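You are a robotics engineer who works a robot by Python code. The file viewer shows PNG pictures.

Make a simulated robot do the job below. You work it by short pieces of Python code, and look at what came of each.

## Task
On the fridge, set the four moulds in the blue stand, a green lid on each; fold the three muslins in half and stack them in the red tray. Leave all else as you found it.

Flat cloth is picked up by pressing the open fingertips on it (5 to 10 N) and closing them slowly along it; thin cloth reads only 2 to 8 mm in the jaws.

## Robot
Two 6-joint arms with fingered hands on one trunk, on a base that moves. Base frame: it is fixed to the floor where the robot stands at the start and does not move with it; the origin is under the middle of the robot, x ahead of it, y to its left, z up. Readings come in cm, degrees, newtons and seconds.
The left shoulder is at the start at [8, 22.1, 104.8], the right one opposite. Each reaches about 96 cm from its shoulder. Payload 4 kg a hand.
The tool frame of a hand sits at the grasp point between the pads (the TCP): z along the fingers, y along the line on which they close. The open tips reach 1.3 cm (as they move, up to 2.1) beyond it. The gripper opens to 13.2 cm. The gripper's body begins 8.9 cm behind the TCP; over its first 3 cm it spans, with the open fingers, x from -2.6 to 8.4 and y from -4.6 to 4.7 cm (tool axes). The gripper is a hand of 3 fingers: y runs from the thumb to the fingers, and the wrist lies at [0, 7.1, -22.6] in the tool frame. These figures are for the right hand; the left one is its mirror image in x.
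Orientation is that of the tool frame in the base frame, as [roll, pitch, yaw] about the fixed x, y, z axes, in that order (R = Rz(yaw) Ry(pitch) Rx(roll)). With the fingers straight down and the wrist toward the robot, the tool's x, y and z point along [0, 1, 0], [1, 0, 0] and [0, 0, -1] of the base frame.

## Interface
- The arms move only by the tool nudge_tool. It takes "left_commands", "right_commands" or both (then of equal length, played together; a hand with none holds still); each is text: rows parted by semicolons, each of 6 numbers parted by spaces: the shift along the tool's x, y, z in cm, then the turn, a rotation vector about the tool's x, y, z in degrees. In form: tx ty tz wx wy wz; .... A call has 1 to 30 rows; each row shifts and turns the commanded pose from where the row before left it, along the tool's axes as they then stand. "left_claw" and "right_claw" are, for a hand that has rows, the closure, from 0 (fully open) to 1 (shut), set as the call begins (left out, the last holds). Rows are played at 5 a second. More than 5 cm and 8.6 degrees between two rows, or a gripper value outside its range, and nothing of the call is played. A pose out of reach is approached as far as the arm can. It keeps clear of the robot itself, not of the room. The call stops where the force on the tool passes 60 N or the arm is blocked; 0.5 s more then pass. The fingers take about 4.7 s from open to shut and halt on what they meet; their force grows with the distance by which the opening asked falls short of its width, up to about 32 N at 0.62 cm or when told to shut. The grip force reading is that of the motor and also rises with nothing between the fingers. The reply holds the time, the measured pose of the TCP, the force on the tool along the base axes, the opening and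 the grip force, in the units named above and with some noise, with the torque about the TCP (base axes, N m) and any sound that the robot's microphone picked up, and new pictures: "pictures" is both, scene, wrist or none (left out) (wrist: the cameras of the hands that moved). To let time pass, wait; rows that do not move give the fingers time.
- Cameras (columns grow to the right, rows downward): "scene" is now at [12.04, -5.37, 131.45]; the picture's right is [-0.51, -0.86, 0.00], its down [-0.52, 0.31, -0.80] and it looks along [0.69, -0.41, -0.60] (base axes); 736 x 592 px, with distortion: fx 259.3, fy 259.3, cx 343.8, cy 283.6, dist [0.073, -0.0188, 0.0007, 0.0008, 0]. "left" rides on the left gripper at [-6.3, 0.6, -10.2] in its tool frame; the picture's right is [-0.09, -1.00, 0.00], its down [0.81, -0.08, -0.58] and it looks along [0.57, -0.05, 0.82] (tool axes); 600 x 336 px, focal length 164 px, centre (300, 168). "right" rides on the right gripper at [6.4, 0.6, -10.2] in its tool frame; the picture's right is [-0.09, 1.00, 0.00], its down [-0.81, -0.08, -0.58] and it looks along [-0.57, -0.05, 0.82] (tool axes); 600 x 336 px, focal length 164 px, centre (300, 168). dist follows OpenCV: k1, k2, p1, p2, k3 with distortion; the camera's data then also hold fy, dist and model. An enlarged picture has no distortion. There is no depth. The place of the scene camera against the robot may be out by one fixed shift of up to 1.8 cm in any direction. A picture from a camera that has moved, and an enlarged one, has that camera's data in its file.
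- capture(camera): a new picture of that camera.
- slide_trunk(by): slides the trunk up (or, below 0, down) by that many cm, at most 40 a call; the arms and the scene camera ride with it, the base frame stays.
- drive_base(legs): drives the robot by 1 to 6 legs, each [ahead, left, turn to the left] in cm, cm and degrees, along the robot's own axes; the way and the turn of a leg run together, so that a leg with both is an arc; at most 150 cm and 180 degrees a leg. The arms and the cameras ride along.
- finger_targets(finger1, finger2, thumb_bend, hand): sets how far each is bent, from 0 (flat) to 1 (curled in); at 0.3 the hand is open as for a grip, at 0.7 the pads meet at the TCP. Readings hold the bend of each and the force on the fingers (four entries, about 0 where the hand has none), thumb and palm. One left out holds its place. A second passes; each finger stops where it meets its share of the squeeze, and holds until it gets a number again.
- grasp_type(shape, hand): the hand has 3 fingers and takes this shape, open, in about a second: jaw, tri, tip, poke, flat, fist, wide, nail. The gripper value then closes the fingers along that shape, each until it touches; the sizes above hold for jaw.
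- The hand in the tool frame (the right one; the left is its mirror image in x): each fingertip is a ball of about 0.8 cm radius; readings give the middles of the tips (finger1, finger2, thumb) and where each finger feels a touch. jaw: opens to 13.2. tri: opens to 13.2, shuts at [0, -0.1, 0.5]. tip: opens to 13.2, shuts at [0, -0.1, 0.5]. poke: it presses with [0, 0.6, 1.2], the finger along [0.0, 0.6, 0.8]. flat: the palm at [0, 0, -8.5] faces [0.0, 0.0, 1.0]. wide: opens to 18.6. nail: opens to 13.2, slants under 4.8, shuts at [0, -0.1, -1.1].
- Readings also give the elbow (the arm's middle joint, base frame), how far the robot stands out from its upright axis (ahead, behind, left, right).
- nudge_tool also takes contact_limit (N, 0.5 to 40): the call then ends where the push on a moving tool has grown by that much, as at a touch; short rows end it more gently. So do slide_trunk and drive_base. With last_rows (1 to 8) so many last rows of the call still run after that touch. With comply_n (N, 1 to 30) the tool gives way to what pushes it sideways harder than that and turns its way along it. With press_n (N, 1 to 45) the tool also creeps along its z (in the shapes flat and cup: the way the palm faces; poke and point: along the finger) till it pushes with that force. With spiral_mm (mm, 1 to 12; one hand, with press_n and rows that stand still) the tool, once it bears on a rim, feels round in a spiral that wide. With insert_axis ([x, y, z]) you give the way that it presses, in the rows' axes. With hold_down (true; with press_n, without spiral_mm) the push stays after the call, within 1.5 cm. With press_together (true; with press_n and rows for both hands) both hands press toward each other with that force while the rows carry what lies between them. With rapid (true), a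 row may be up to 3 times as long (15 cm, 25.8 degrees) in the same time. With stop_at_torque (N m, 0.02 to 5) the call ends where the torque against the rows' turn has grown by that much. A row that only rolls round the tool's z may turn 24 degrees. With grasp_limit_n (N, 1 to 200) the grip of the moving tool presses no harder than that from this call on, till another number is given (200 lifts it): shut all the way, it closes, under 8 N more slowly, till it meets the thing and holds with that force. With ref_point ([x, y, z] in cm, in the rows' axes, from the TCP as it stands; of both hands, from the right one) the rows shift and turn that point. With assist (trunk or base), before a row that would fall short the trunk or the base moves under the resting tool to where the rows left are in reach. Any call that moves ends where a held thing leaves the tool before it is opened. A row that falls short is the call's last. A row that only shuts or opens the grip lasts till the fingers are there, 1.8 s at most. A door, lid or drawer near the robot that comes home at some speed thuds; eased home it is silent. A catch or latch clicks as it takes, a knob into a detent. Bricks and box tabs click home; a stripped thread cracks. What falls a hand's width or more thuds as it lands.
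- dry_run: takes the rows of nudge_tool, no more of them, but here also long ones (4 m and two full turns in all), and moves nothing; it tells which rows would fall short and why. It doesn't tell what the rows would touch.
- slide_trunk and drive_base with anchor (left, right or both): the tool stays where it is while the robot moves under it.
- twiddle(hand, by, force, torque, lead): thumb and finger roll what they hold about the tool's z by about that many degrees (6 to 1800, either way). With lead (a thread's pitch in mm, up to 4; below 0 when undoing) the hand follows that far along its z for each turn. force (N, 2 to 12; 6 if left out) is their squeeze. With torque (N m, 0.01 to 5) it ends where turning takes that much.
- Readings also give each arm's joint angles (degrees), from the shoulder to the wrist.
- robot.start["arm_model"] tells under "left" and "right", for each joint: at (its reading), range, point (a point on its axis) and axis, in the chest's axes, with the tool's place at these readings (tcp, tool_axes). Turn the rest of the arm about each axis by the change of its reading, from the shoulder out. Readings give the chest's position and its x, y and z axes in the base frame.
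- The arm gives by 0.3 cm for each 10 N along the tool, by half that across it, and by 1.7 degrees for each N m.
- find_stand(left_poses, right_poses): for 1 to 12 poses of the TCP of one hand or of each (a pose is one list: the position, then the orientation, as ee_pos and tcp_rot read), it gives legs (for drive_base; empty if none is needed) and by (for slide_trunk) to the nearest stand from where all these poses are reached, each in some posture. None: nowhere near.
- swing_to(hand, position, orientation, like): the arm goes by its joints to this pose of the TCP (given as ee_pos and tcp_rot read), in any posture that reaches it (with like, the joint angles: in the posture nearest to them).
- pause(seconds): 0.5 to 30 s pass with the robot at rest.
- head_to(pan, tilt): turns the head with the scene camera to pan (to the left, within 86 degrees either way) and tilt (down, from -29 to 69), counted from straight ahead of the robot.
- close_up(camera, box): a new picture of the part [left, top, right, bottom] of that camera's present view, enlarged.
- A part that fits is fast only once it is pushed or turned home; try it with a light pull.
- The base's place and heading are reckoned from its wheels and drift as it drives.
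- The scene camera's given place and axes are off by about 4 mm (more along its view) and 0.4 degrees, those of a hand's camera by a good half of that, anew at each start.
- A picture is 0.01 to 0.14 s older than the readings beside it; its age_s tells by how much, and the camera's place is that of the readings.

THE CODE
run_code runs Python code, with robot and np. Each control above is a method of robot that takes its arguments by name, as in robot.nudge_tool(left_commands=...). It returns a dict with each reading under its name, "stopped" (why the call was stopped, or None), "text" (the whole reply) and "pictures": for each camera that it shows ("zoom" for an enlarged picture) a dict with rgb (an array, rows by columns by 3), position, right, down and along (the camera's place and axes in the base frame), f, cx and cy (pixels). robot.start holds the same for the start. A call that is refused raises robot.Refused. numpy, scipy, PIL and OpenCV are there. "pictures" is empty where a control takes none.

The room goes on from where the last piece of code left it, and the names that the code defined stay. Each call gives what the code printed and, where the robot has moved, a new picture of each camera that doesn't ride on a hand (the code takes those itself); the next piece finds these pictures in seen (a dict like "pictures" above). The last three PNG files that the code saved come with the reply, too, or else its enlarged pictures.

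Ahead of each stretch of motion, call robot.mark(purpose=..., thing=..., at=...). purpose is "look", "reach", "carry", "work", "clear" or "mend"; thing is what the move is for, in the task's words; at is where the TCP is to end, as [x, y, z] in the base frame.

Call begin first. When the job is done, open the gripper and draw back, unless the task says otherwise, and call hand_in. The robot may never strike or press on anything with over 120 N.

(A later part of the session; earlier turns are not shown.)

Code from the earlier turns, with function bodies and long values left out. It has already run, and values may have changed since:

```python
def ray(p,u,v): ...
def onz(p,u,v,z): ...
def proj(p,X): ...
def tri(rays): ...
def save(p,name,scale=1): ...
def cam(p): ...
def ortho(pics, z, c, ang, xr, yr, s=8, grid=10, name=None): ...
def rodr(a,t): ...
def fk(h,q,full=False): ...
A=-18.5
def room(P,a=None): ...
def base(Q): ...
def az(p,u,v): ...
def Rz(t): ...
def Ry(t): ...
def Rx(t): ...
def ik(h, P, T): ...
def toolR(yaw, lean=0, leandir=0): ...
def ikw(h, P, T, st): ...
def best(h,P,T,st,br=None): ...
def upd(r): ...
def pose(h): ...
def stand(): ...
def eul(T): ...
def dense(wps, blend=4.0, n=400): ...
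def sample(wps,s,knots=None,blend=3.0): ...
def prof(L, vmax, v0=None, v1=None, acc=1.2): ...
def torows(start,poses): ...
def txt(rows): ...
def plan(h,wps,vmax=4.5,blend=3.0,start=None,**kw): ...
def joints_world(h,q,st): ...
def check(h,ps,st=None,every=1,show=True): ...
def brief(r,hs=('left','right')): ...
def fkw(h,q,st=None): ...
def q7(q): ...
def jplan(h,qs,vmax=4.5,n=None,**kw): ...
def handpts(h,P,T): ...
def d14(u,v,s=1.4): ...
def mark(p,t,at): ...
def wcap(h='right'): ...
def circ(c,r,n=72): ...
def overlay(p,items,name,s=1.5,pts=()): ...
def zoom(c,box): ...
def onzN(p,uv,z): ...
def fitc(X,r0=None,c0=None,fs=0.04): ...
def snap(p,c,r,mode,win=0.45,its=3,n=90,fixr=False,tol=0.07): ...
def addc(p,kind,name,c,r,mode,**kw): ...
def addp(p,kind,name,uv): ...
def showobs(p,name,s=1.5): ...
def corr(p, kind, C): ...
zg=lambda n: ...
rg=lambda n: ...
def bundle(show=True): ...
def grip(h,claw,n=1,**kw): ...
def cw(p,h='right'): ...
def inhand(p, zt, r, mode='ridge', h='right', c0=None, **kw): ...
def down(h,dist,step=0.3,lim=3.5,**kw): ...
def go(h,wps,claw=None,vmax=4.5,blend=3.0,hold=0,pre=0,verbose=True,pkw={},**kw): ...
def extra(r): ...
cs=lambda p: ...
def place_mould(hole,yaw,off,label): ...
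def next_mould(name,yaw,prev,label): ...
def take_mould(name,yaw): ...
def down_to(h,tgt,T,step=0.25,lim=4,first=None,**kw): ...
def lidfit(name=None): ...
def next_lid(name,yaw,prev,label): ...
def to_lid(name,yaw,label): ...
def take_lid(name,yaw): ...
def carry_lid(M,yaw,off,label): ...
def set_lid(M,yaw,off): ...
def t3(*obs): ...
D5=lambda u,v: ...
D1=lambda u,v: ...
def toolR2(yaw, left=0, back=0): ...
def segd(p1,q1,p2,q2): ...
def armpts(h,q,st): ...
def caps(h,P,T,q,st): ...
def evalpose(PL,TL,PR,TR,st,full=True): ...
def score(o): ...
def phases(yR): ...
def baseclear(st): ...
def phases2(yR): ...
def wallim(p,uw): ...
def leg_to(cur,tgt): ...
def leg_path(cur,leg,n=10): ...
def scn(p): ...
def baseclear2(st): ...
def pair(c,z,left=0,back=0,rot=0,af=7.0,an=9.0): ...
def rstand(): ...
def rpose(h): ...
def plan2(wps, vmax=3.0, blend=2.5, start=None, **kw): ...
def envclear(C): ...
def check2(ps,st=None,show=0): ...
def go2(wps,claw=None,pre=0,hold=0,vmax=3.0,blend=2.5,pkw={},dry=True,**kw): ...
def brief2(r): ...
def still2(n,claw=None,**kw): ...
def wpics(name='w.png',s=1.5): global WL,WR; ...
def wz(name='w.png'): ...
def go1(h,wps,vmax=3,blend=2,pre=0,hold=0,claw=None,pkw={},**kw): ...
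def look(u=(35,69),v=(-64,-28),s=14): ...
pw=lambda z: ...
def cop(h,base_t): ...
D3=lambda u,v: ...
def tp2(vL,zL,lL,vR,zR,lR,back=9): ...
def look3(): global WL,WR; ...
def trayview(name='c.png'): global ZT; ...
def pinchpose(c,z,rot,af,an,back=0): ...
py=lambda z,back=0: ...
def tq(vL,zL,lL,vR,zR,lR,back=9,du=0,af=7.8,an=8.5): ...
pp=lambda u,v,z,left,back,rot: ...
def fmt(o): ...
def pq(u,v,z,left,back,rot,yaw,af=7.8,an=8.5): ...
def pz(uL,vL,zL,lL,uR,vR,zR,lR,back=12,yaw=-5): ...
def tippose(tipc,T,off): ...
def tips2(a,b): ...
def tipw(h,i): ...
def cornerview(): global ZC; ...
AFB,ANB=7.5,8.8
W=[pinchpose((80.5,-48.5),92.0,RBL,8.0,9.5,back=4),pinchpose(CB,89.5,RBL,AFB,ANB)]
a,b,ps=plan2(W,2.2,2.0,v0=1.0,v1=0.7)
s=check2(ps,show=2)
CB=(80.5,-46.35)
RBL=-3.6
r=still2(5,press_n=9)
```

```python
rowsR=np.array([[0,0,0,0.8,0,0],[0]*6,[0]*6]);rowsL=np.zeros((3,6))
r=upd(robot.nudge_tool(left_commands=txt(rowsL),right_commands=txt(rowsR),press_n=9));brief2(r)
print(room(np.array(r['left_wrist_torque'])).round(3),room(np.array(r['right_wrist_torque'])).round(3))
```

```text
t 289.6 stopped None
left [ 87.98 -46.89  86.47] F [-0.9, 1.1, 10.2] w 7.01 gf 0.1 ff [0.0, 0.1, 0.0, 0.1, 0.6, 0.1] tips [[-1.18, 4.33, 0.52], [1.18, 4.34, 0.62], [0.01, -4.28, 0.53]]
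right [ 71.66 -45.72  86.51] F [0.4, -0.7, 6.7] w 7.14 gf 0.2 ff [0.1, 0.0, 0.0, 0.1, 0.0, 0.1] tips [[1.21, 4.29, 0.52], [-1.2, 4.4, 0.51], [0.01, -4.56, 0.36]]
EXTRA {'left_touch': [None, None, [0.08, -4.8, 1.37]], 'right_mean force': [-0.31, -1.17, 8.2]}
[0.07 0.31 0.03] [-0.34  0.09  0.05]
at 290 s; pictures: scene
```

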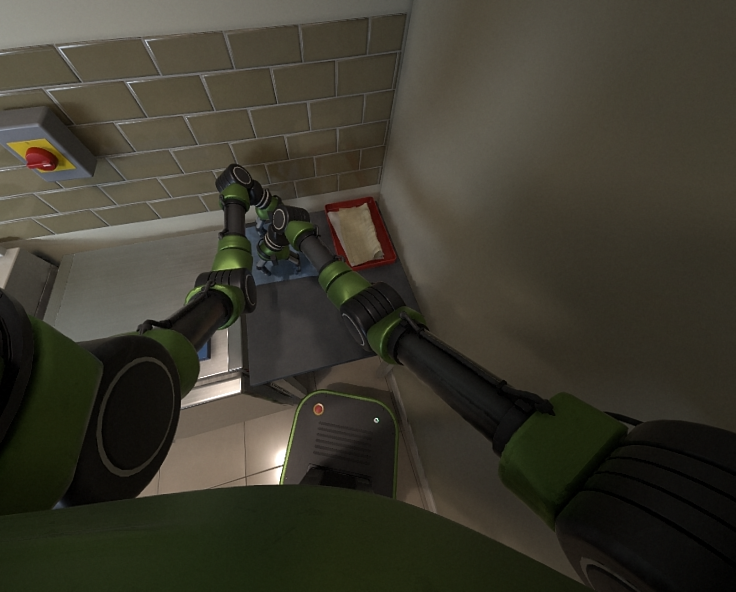

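```python
rowsR=np.array([[0,0,0,-0.42,0,0],[0]*6]);rowsL=np.zeros((2,6))
r=upd(robot.nudge_tool(left_commands=txt(rowsL),right_commands=txt(rowsR),press_n=9));brief2(r)
print(txt(rowsR),room(np.array(r['left_wrist_torque'])).round(3),room(np.array(r['right_wrist_torque'])).round(3))
```

```text
t 290.6 stopped None
left [ 87.99 -46.82  86.39] F [0.1, 0.8, 7.3] w 6.98 gf 0.1 ff [0.0, 0.0, 0.1, 0.0, 0.0, 0.0] tips [[-1.23, 4.38, 0.53], [1.22, 4.3, 0.57], [-0.01, -4.41, 0.39]]
right [ 71.66 -45.7   86.49] F [-1.1, -0.1, 9.0] w 7.1 gf 0.1 ff [0.0, 0.1, 0.1, 0.0, 0.0, 0.1] tips [[1.21, 4.29, 0.52], [-1.2, 4.4, 0.51], [0.01, -4.56, 0.36]]
0.000 0.000 0.000 -0.420 0.000 0.000; 0.000 0.000 0.000 0.000 0.000 0.000 [0.18 0.32 0.05] [-0.21  0.04  0.03]
at 291 s; pictures: scene
```

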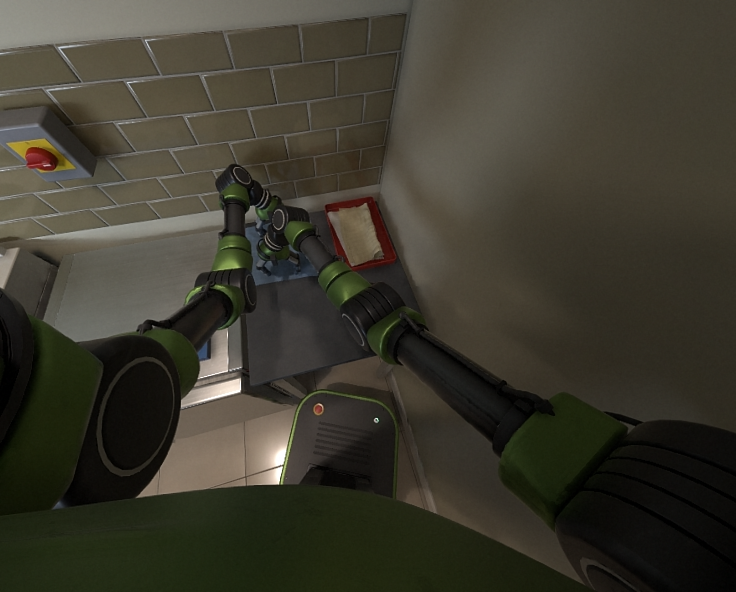

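```python
r=still2(8,claw=1.0,press_n=9)
wpics('a.png',1.4);ZS=scn(zoom('scene',[230,200,340,300]))
ims=[ortho([p],85.15,(0,0),A,(63,98),(-63,-29),s=16,grid=5) for p in (WL,cw(WR),ZS)];save(np.hstack(ims),'b.png');save(ZS['rgb'],'c.png',1.4)
```

```text
t 295.6 stopped None
left [ 87.96 -46.87  86.23] F [-0.3, -0.1, 9.6] w 1.49 gf 31.7 ff [0.0, 0.1, 0.0, 0.0, 0.0, 0.0] tips [[-1.17, 1.61, 0.3], [1.16, 1.47, 0.33], [-0.06, 0.33, -0.4]]
right [ 71.81 -45.63  86.27] F [0.5, 0.4, 9.4] w 1.02 gf 32.4 ff [0.0, 0.0, 0.0, 0.0, 0.0, 0.0] tips [[1.13, 0.49, 0.2], [-1.27, 0.8, 0.27], [0.06, -0.26, -0.32]]
EXTRA {'right_mean force': [1.79, 0.99, 8.84]}
at 296 s; pictures: scene, a.png, b.png, c.png
```

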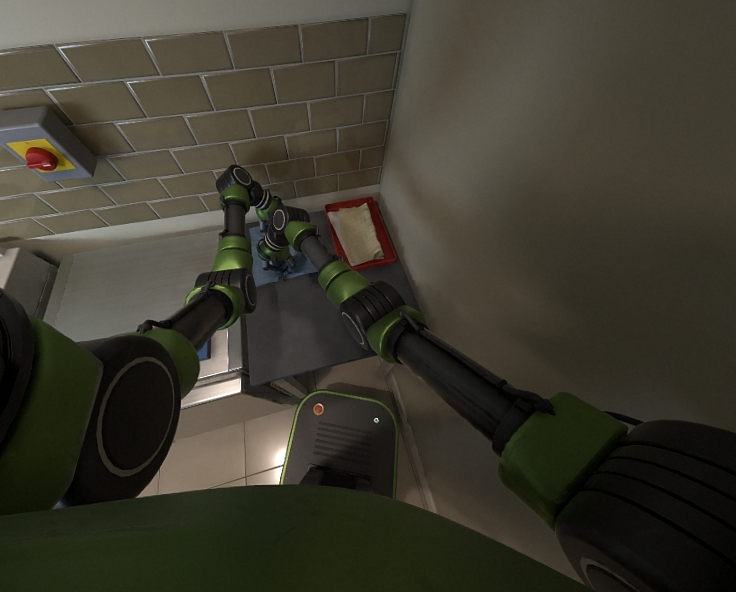

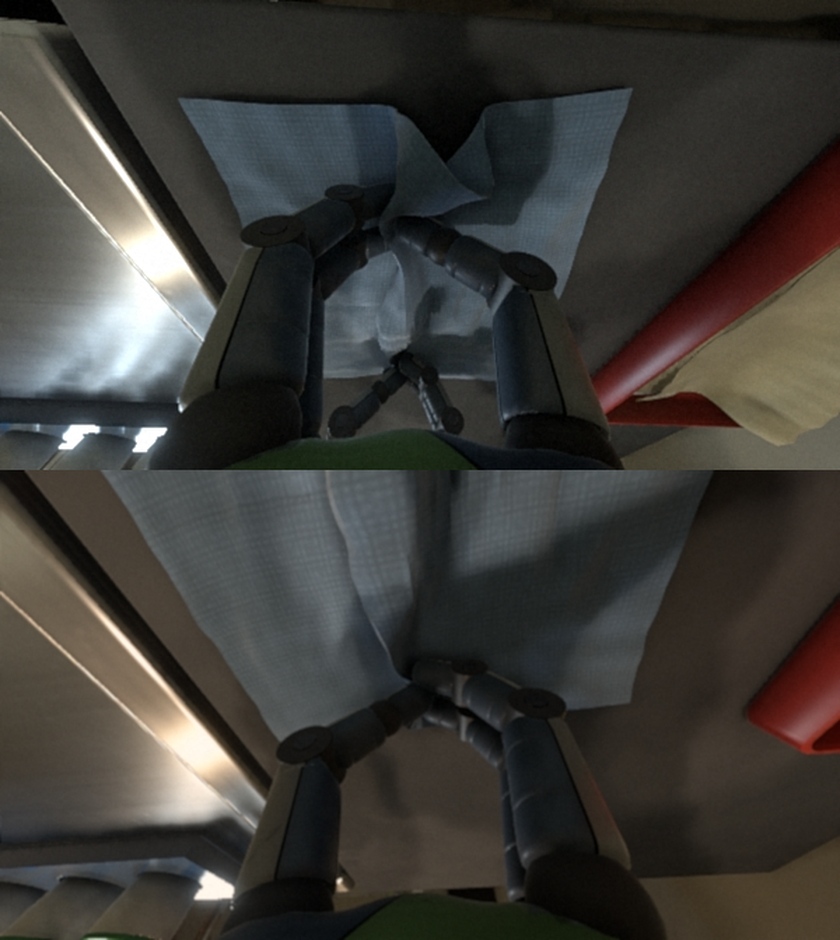

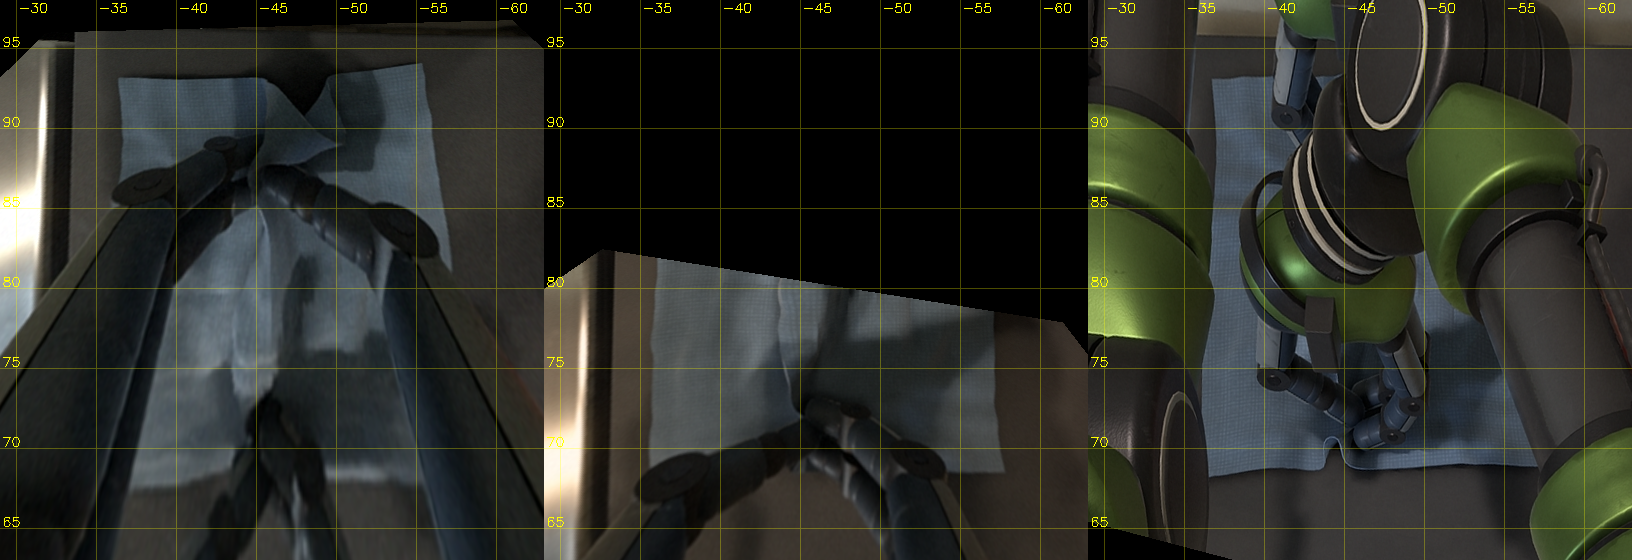

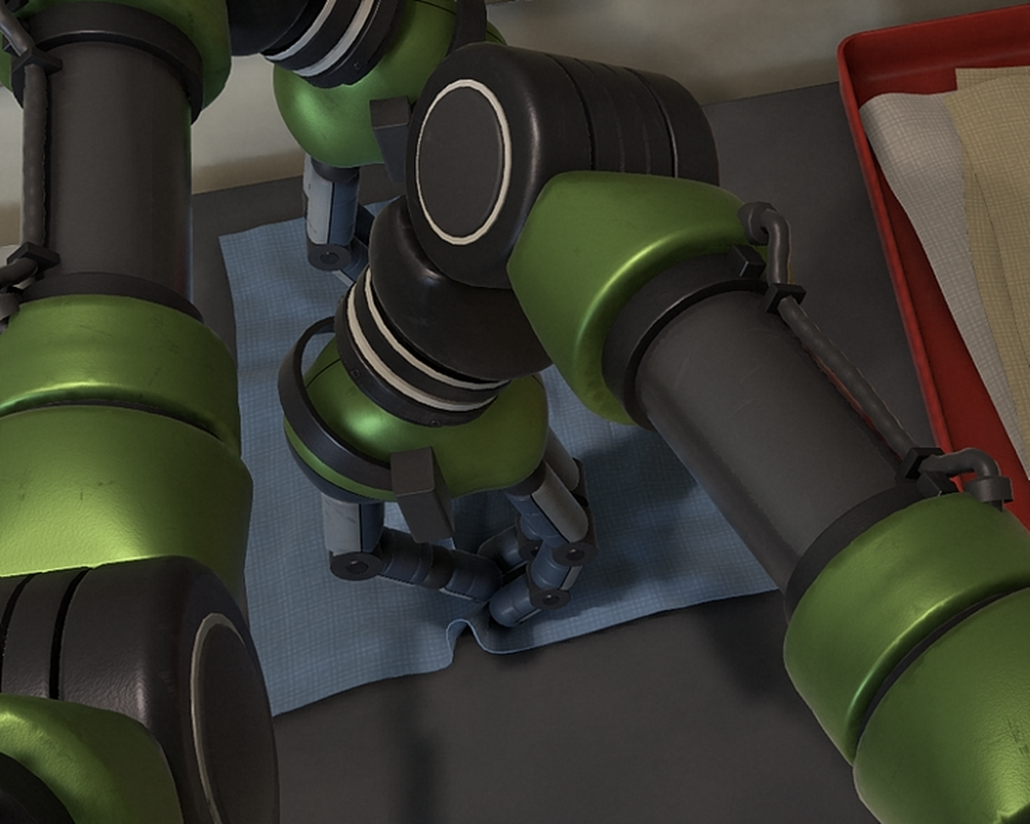

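```python
za=zoom('right',[245,110,355,200]);zb=zoom('left',[250,215,330,285]);zl=zoom('left',[240,90,360,200]);zc=zoom('scene',[262,255,302,290])
save(np.vstack([za['rgb'],zb['rgb'],zl['rgb']]),'a.png',1.3);save(zc['rgb'],'b.png',1.3)
```

```text
at 296 s; pictures: a.png, b.png
```

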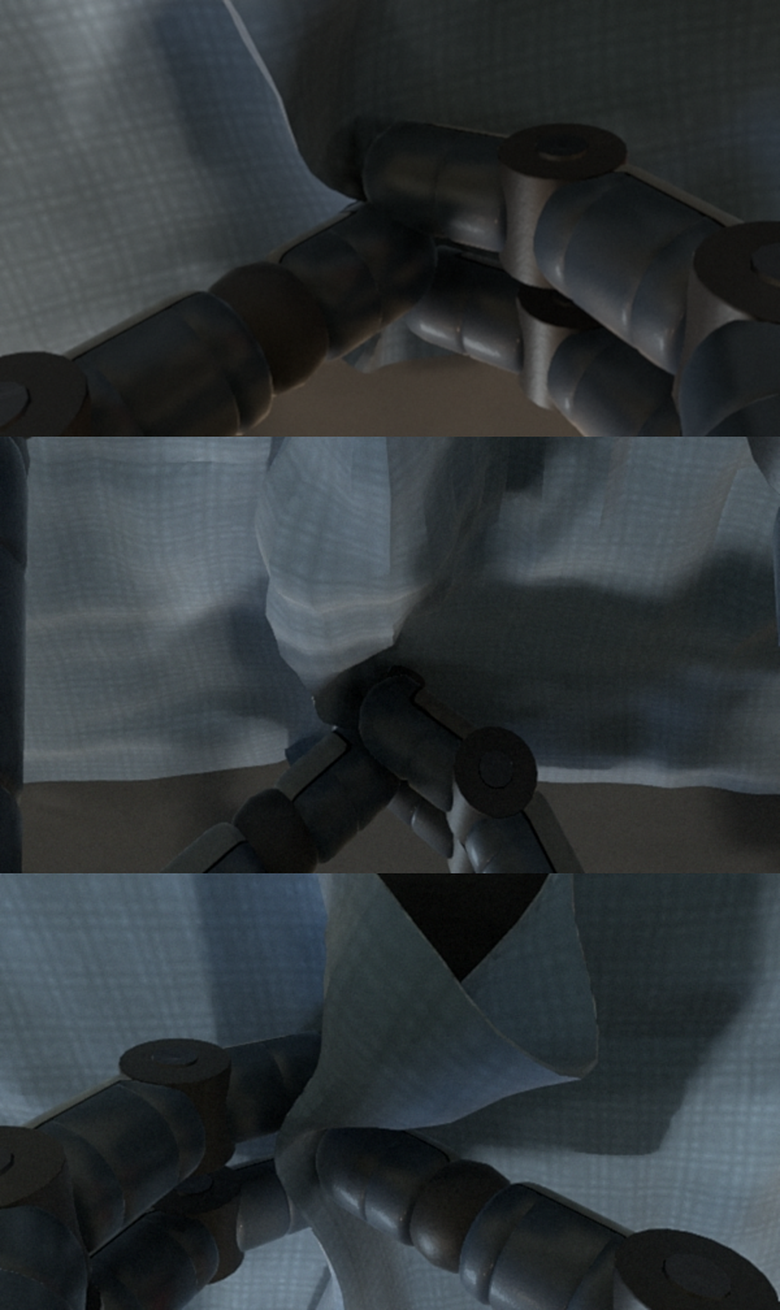

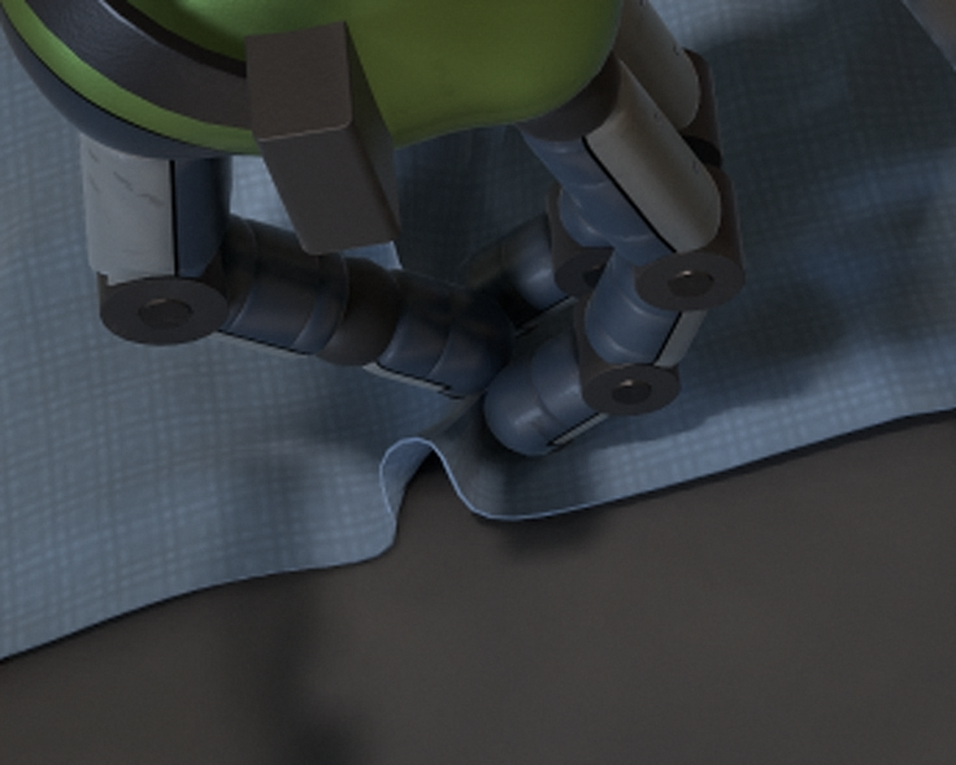

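```python
mark('work','blue muslin',base(pinchpose(CB,101,RBL,AFB,ANB)[2]))
r=go2([pinchpose(CB,89.3,RBL,AFB,ANB,back=1)],vmax=0.8,blend=1.0,pkw=dict(v0=0.5,v1=0.6))
wpics('a.png',1.4)
za=zoom('right',[245,110,355,200]);zb=zoom('left',[250,215,330,285]);zc=zoom('scene',[250,240,310,292])
save(np.vstack([za['rgb'],zb['rgb']]),'b.png',1.3);save(zc['rgb'],'c.png',1.3)
```

```text
rows 5 {'m': 19.6, 'D': 70.1, 'self': 1.4, 'env': 1.0}
t 297.2 stopped None
left [ 87.99 -46.76  88.87] F [0.0, 0.4, -0.2] w 1.14 gf 31.9 ff [0.0, 0.0, 0.0, 0.1, 0.1, 0.0] tips [[-1.19, 1.7, 0.41], [1.15, 1.54, 0.41], [-0.02, 0.42, -0.36]]
right [ 71.56 -45.9   88.75] F [1.5, 0.1, 0.1] w 0.62 gf 32.2 ff [0.0, 0.0, 0.1, 0.0, 0.0, 0.0] tips [[1.13, 0.19, 0.09], [-1.21, 0.61, 0.26], [-0.01, 0.14, -0.34]]
at 297 s; pictures: scene, a.png, b.png, c.png
```

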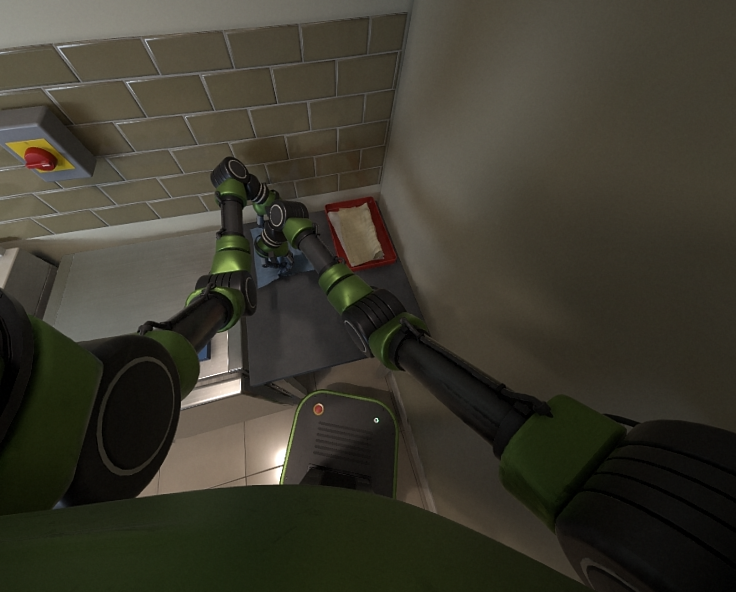

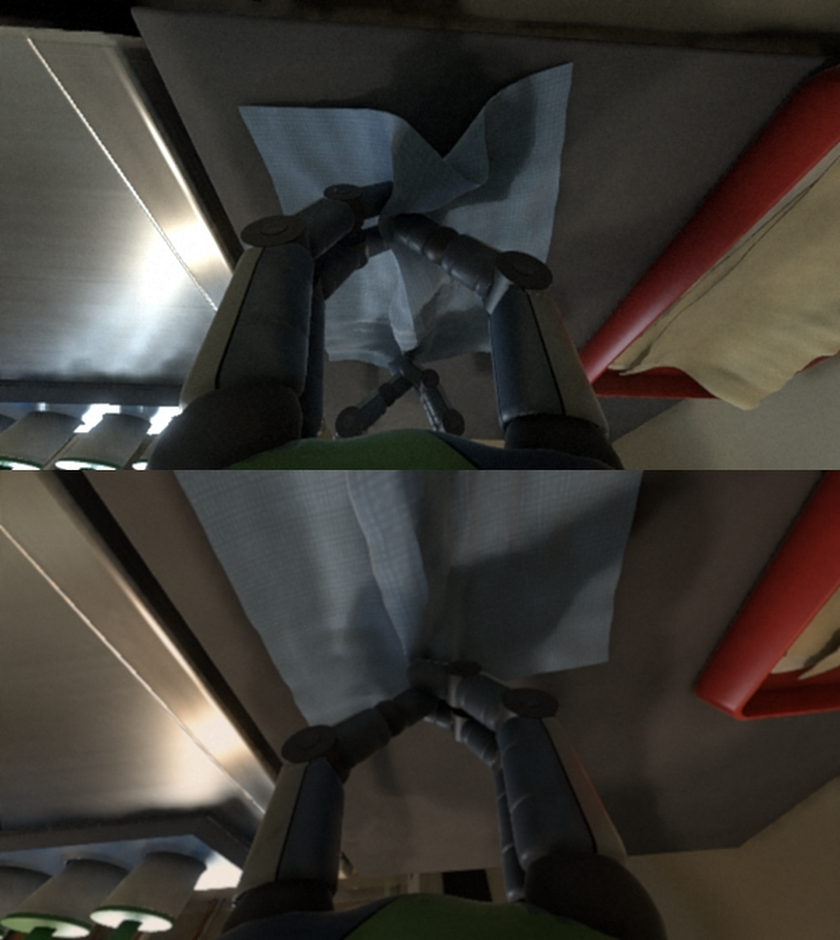

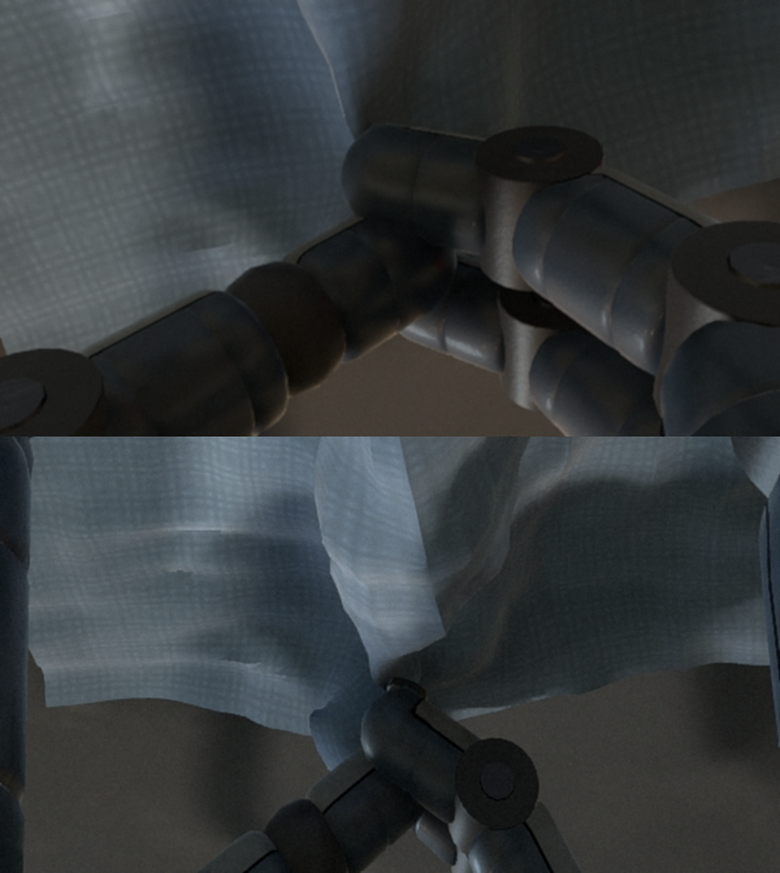

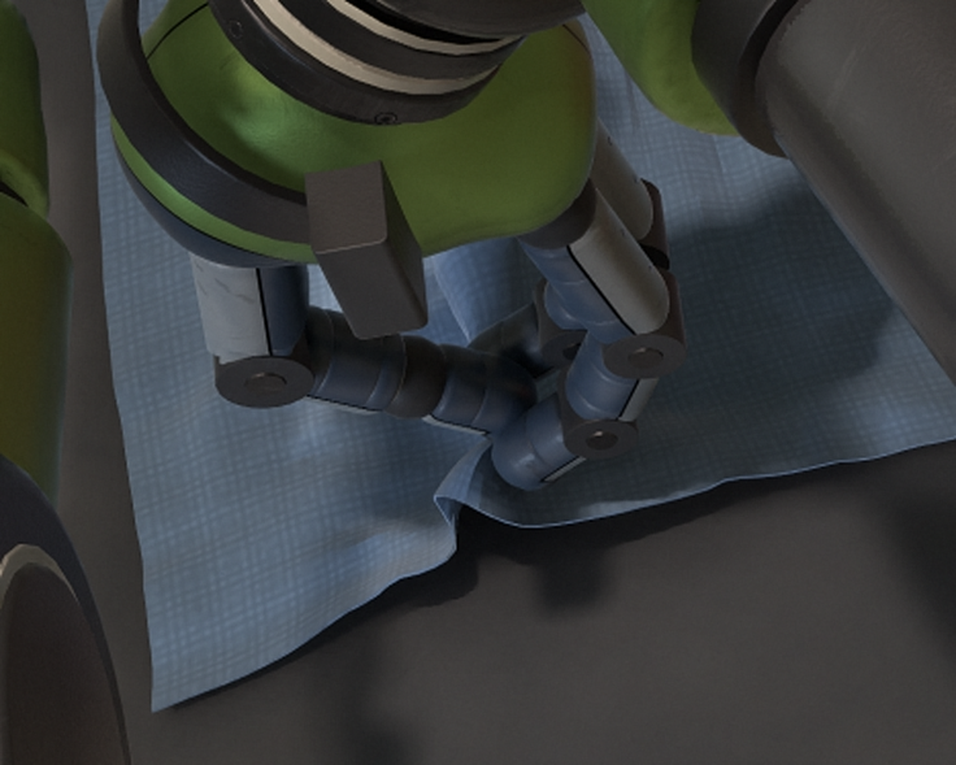

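```python
AFB,ANB=7.35,8.55
def pb(u,v,z,left,back,rot=-3.0,yaw=None):
    return pq(u,v,z,left,back,rot,rot if yaw is None else yaw,AFB,ANB)
for p in [(80.5,-46.4,93.5,0,5),(80.5,-47,101.5,0,12),(80.5,-47,101.5,0,15),(80.5,-57,102,3,14),(80.5,-67,102,6,14),(80.5,-67,102,6,12),(80.5,-68,96,8,12),(80.5,-76,90.5,15,12)]:
    print(p,fmt(evalpose(*pb(*p),rstand())))
r=go2([pb(80.5,-46.4,90.2,0,2,-3.4),pb(80.5,-46.4,94,0,6,-3.2)],vmax=0.9,blend=0.5,pkw=dict(v0=0.5,v1=0.6))
wpics('a.png',1.4)
za=zoom('right',[245,110,355,200]);zb=zoom('left',[250,215,330,285]);zc=zoom('scene',[245,230,315,292])
save(np.vstack([za['rgb'],zb['rgb']]),'b.png',1.3);save(zc['rgb'],'c.png',1.3)
```

```text
(80.5, -46.4, 93.5, 0, 5) m 16.3 D 65.8 self 0.4 env 1.9
(80.5, -47, 101.5, 0, 12) m 11.8 D 61.0 self -1.3 env 3.3
(80.5, -47, 101.5, 0, 15) m 13.4 D 60.0 self -1.4 env 3.9
(80.5, -57, 102, 3, 14) m 18.6 D 57.8 self 1.2 env 3.7
(80.5, -67, 102, 6, 14) m 11.7 D 60.4 self 1.9 env 3.6
(80.5, -67, 102, 6, 12) m 10.7 D 61.1 self 2.0 env 3.2
(80.5, -68, 96, 8, 12) m 16.6 D 63.0 self 2.0 env 3.2
(80.5, -76, 90.5, 15, 12) m 19.5 D 68.0 self 2.0 env 3.1
rows 7 {'m': 16.2, 'D': 68.4, 'self': 0.2, 'env': 1.2}
Traceback (most recent call last):
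  File "code137", line 6, in <module>
    r=go2([pb(80.5,-46.4,90.2,0,2,-3.4),pb(80.5,-46.4,94,0,6,-3.2)],vmax=0.9,blend=0.5,pkw=dict(v0=0.5,v1=0.6))
  File "code66", line 29, in go2
    assert s['m']>1 and s['D']<71.5 and s['env']>0.3 and s['self']>0.3,s
           ^^^^^^^^^^^^^^^^^^^^^^^^^^^^^^^^^^^^^^^^^^^^^^^^^^^^^^^^^^^
AssertionError: {'m': np.float64(16.172984427308037), 'D': np.float64(68.40046462769827), 'self': np.float64(0.24629945289743826), 'env': np.float64(1.15576859789162)}
at 297 s; pictures: none, as the robot has not moved
```

```python
def pb2(u,v,z,lL,bL,lR,bR,rot=-3.0):
    a=pb(u,v,z,lL,bL,rot);b=pb(u,v,z,lR,bR,rot);return a[0],a[1],b[2],b[3]
for p in [(80.5,-46.4,94,0,3,0,6),(80.5,-46.4,94,0,2,0,8),(80.5,-46.4,94,4,4,0,6),(80.5,-48,94,2,3,0,6),(80.5,-50,98,3,6,0,10),(80.5,-53,101.5,3,9,0,13),(80.5,-60,102,5,11,3,14),(80.5,-67,102,6,12,6,14)]:
    print(p,fmt(evalpose(*pb2(*p),rstand())))
```

```text
(80.5, -46.4, 94, 0, 3, 0, 6) m 14.9 D 65.3 self 0.4 env 1.6
(80.5, -46.4, 94, 0, 2, 0, 8) m 14.5 D 64.6 self 0.5 env 1.4
(80.5, -46.4, 94, 4, 4, 0, 6) m 15.9 D 65.3 self 1.1 env 1.7
(80.5, -48, 94, 2, 3, 0, 6) m 16.3 D 64.8 self 1.3 env 1.6
(80.5, -50, 98, 3, 6, 0, 10) m 15.2 D 61.6 self 0.9 env 2.1
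(80.5, -53, 101.5, 3, 9, 0, 13) m 15.4 D 58.9 self 1.1 env 2.7
(80.5, -60, 102, 5, 11, 3, 14) m 16.6 D 59.0 self 2.7 env 3.0
(80.5, -67, 102, 6, 12, 6, 14) m 11.7 D 61.1 self 2.4 env 3.2
at 297 s; pictures: none, as the robot has not moved
```

```python
r=go2([pb2(80.5,-46.5,90.2,1,1.5,0,2,-3.4),pb2(80.5,-47.5,94.5,4,4,0,6,-3.2)],vmax=0.9,blend=0.5,pkw=dict(v0=0.5,v1=0.6))
wpics('a.png',1.4)
za=zoom('right',[245,110,355,200]);zb=zoom('left',[250,215,330,285]);zc=zoom('scene',[245,230,315,292])
save(np.vstack([za['rgb'],zb['rgb']]),'b.png',1.3);save(zc['rgb'],'c.png',1.3)
```

```text
rows 8 {'m': 16.1, 'D': 68.4, 'self': 1.3, 'env': 1.1}
t 299.4 stopped None
left [ 87.87 -47.89  94.46] F [1.7, -0.1, -0.4] w 1.09 gf 32.0 ff [0.0, 0.0, 0.0, 0.0, 0.0, 0.0] tips [[-1.19, 1.7, 0.41], [1.15, 1.54, 0.41], [-0.02, 0.37, -0.28]]
right [ 72.   -47.08  94.47] F [-0.4, 0.7, -0.1] w 0.35 gf 32.0 ff [0.0, 0.0, 0.0, 0.0, 0.1, 0.0] tips [[1.13, 0.19, 0.09], [-1.15, 0.51, 0.32], [-0.06, 0.18, -0.26]]
at 299 s; pictures: scene, a.png, b.png, c.png
```

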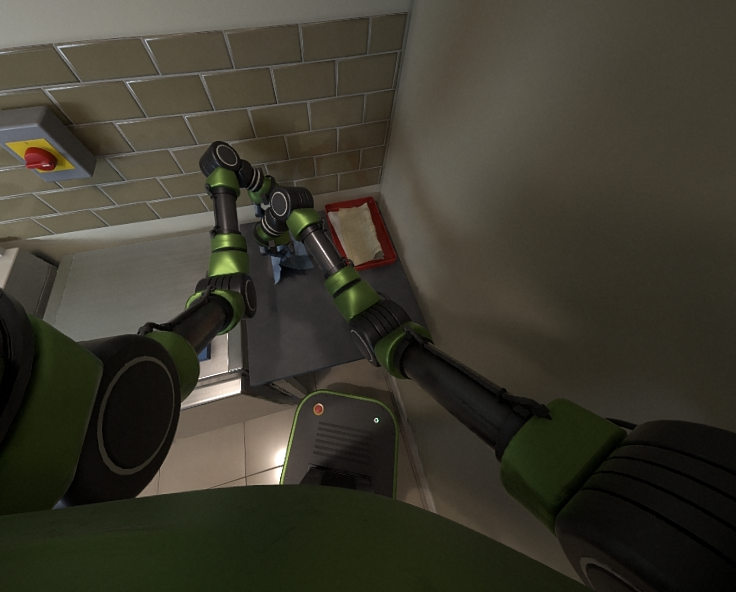

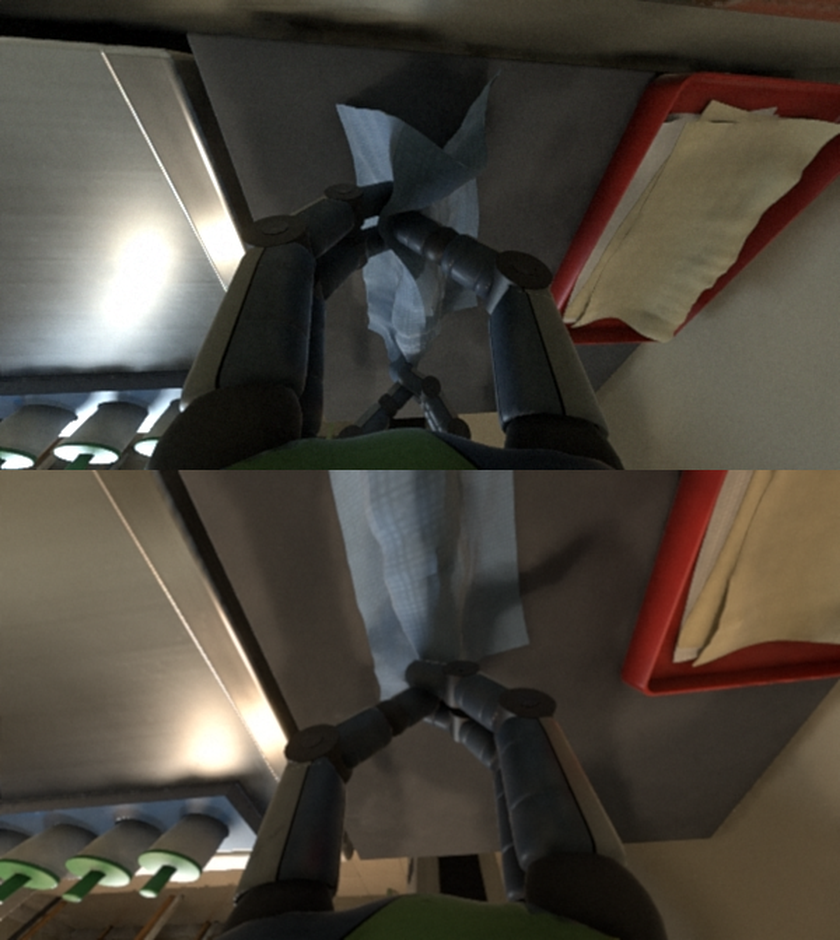

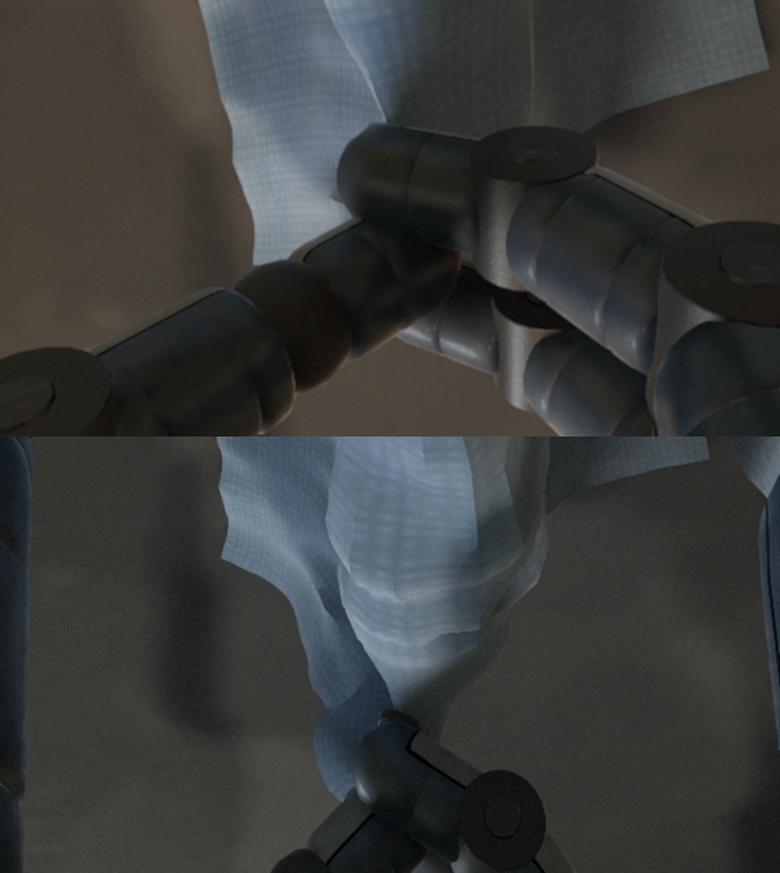

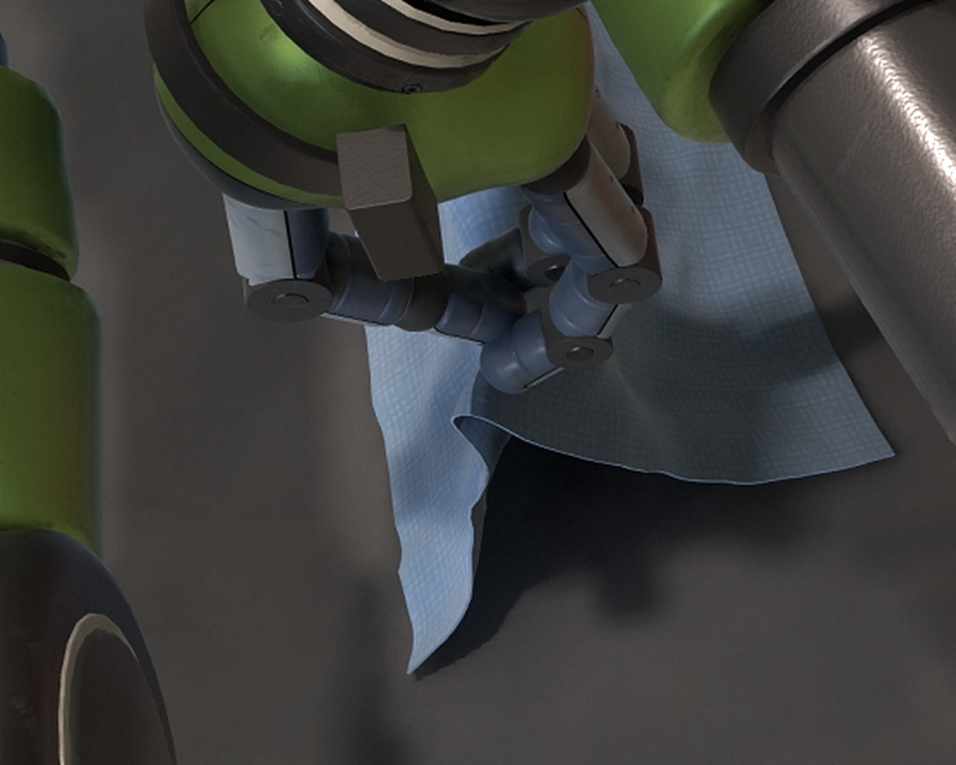

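```python
ZS=scn(zoom('scene',[230,200,340,300]))
ims=[ortho([p],85.15,(0,0),A,(63,98),(-63,-29),s=16,grid=5) for p in (WL,cw(WR),ZS)];save(np.hstack(ims),'b.png')
zs=scn(zc)
print('NR',t3((zs,(895/1.3,457/1.3)),(cw(WR),(528/1.4,(645-470)/1.4)),(WL,(477/1.4,307/1.4))))
print('NL',t3((zs,(410/1.3,672/1.3)),(WL,(369/1.4,328/1.4))))
print('FL',room(onz(WL,337/1.4,104/1.4,85.15)),'FR',room(onz(WL,498/1.4,70/1.4,85.15)))
zl=zoom('left',[220,30,380,170]);save(zl['rgb'],'a.png',1.6)
```

```text
NR (array([ 70.76, -56.35,  85.46]), np.float64(0.07))
NL (array([ 67.46, -42.59,  85.5 ]), np.float64(0.04))
FL [ 92.73 -42.28  85.15] FR [ 95.21 -53.93  85.15]
at 299 s; pictures: b.png, a.png
```

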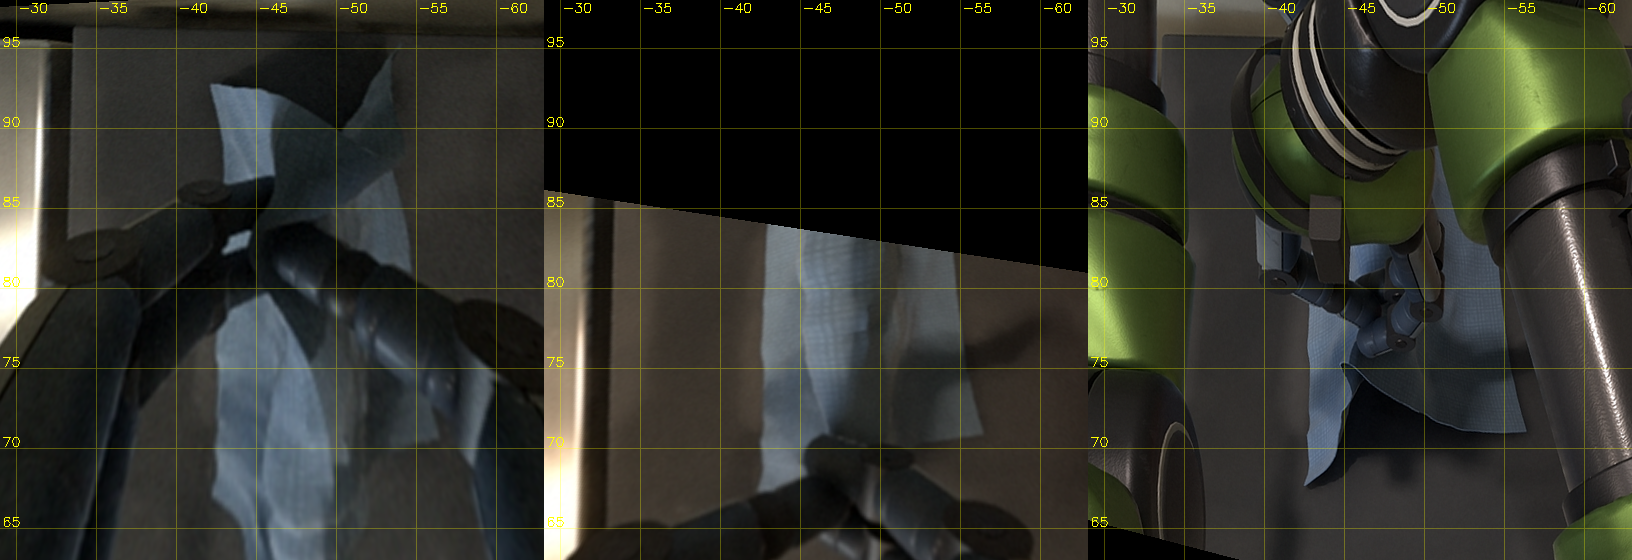

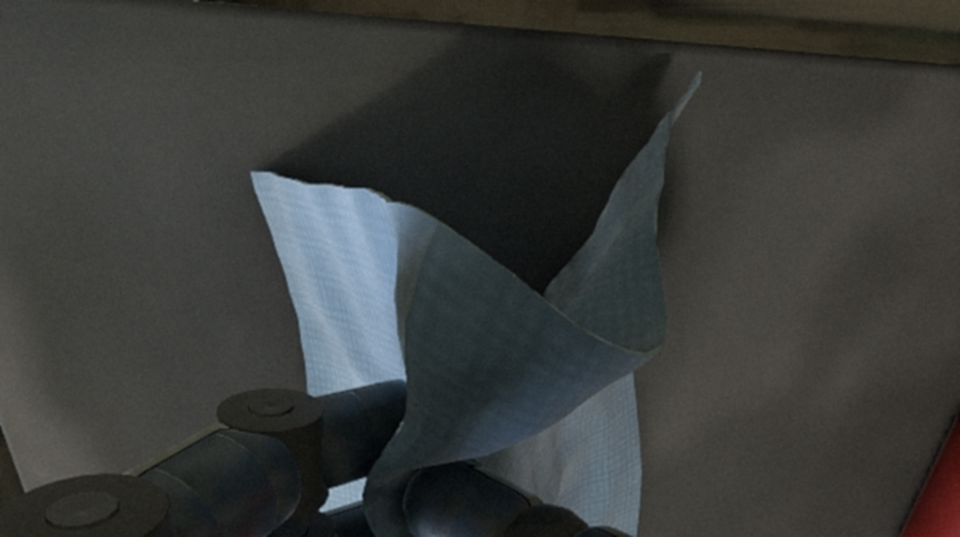

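```python
W=[pb2(80.5,-49.5,99,5,7,1,9,-2.5),pb2(80.5,-53,103,5,10,1,13,-1.5),pb2(80.3,-60,103,6,12,4,14,1),pb2(80.2,-67,102.6,7,13,7,14,4)]
mark('carry','blue muslin',base(pb(80.3,-76,90.3,15,12)[2]))
a,b,ps=plan2(W,1.8,2.0,v0=0.7,v1=0.6);s=check2(ps,show=2)
if s['env']>0.8 and s['self']>0.7 and s['m']>4:
    r=go2(W,vmax=1.8,blend=2.0,pkw=dict(v0=0.7,v1=0.6))
    look3();ZT=scn(zoom('scene',[300,180,410,300]));save(ZT['rgb'],'c.png',1.5)
```

```text
0 [ 87.9 -48.2  95.1] [ 72.  -47.4  95.1] m 16 D 64.3 self 1.2 env 1.8
2 [ 87.8 -49.5  98.2] [ 72.  -48.8  98.2] m 15 D 62.4 self 0.9 env 2.2
4 [ 87.8 -51.4 100.9] [ 72.  -50.8 100.9] m 15 D 60.4 self 1.1 env 2.6
6 [ 87.8 -53.8 102.8] [ 71.9 -53.4 102.8] m 17 D 58.7 self 1.7 env 2.9
8 [ 87.7 -56.8 103. ] [ 71.8 -56.8 103. ] m 16 D 57.8 self 2.5 env 3.2
10 [ 87.7 -59.9 103. ] [ 71.8 -60.2 103. ] m 13 D 57.6 self 2.4 env 3.5
12 [ 87.6 -62.9 102.8] [ 71.7 -63.6 102.8] m 10 D 58.2 self 2.3 env 3.7
14 [ 87.5 -66.  102.6] [ 71.7 -67.  102.6] m 7 D 58.9 self 2.1 env 3.9
15 [ 87.5 -66.5 102.6] [ 71.7 -67.6 102.6] m 7 D 59.1 self 2.1 env 4.0
rows 16 {'m': 6.8, 'D': 64.3, 'self': 0.9, 'env': 1.8}
rows 16 {'m': 6.8, 'D': 64.3, 'self': 0.9, 'env': 1.8}
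t 301.4 stopped stopped in row 7 (right hand): the held thing left the tool; the commanded pose is now the measured one
left [ 87.83 -52.89 102.24] F [1.4, -0.1, 0.5] w 1.06 gf 31.9 ff [0.0, 0.0, 0.0, 0.0, 0.0, 0.1] tips [[-1.19, 1.7, 0.41], [1.15, 1.54, 0.41], [-0.02, 0.37, -0.28]]
right [ 71.89 -52.39 102.3 ] F [0.1, 0.6, 0.1] w 0.0 gf 2.8 ff [0.0, 0.0, 0.1, 0.1, 0.0, 0.0] tips [[1.22, 0.31, 0.37], [-1.17, 0.31, 0.51], [-0.04, 0.21, -0.04]]
at 303 s; pictures: scene, a.png, b.png, c.png
```

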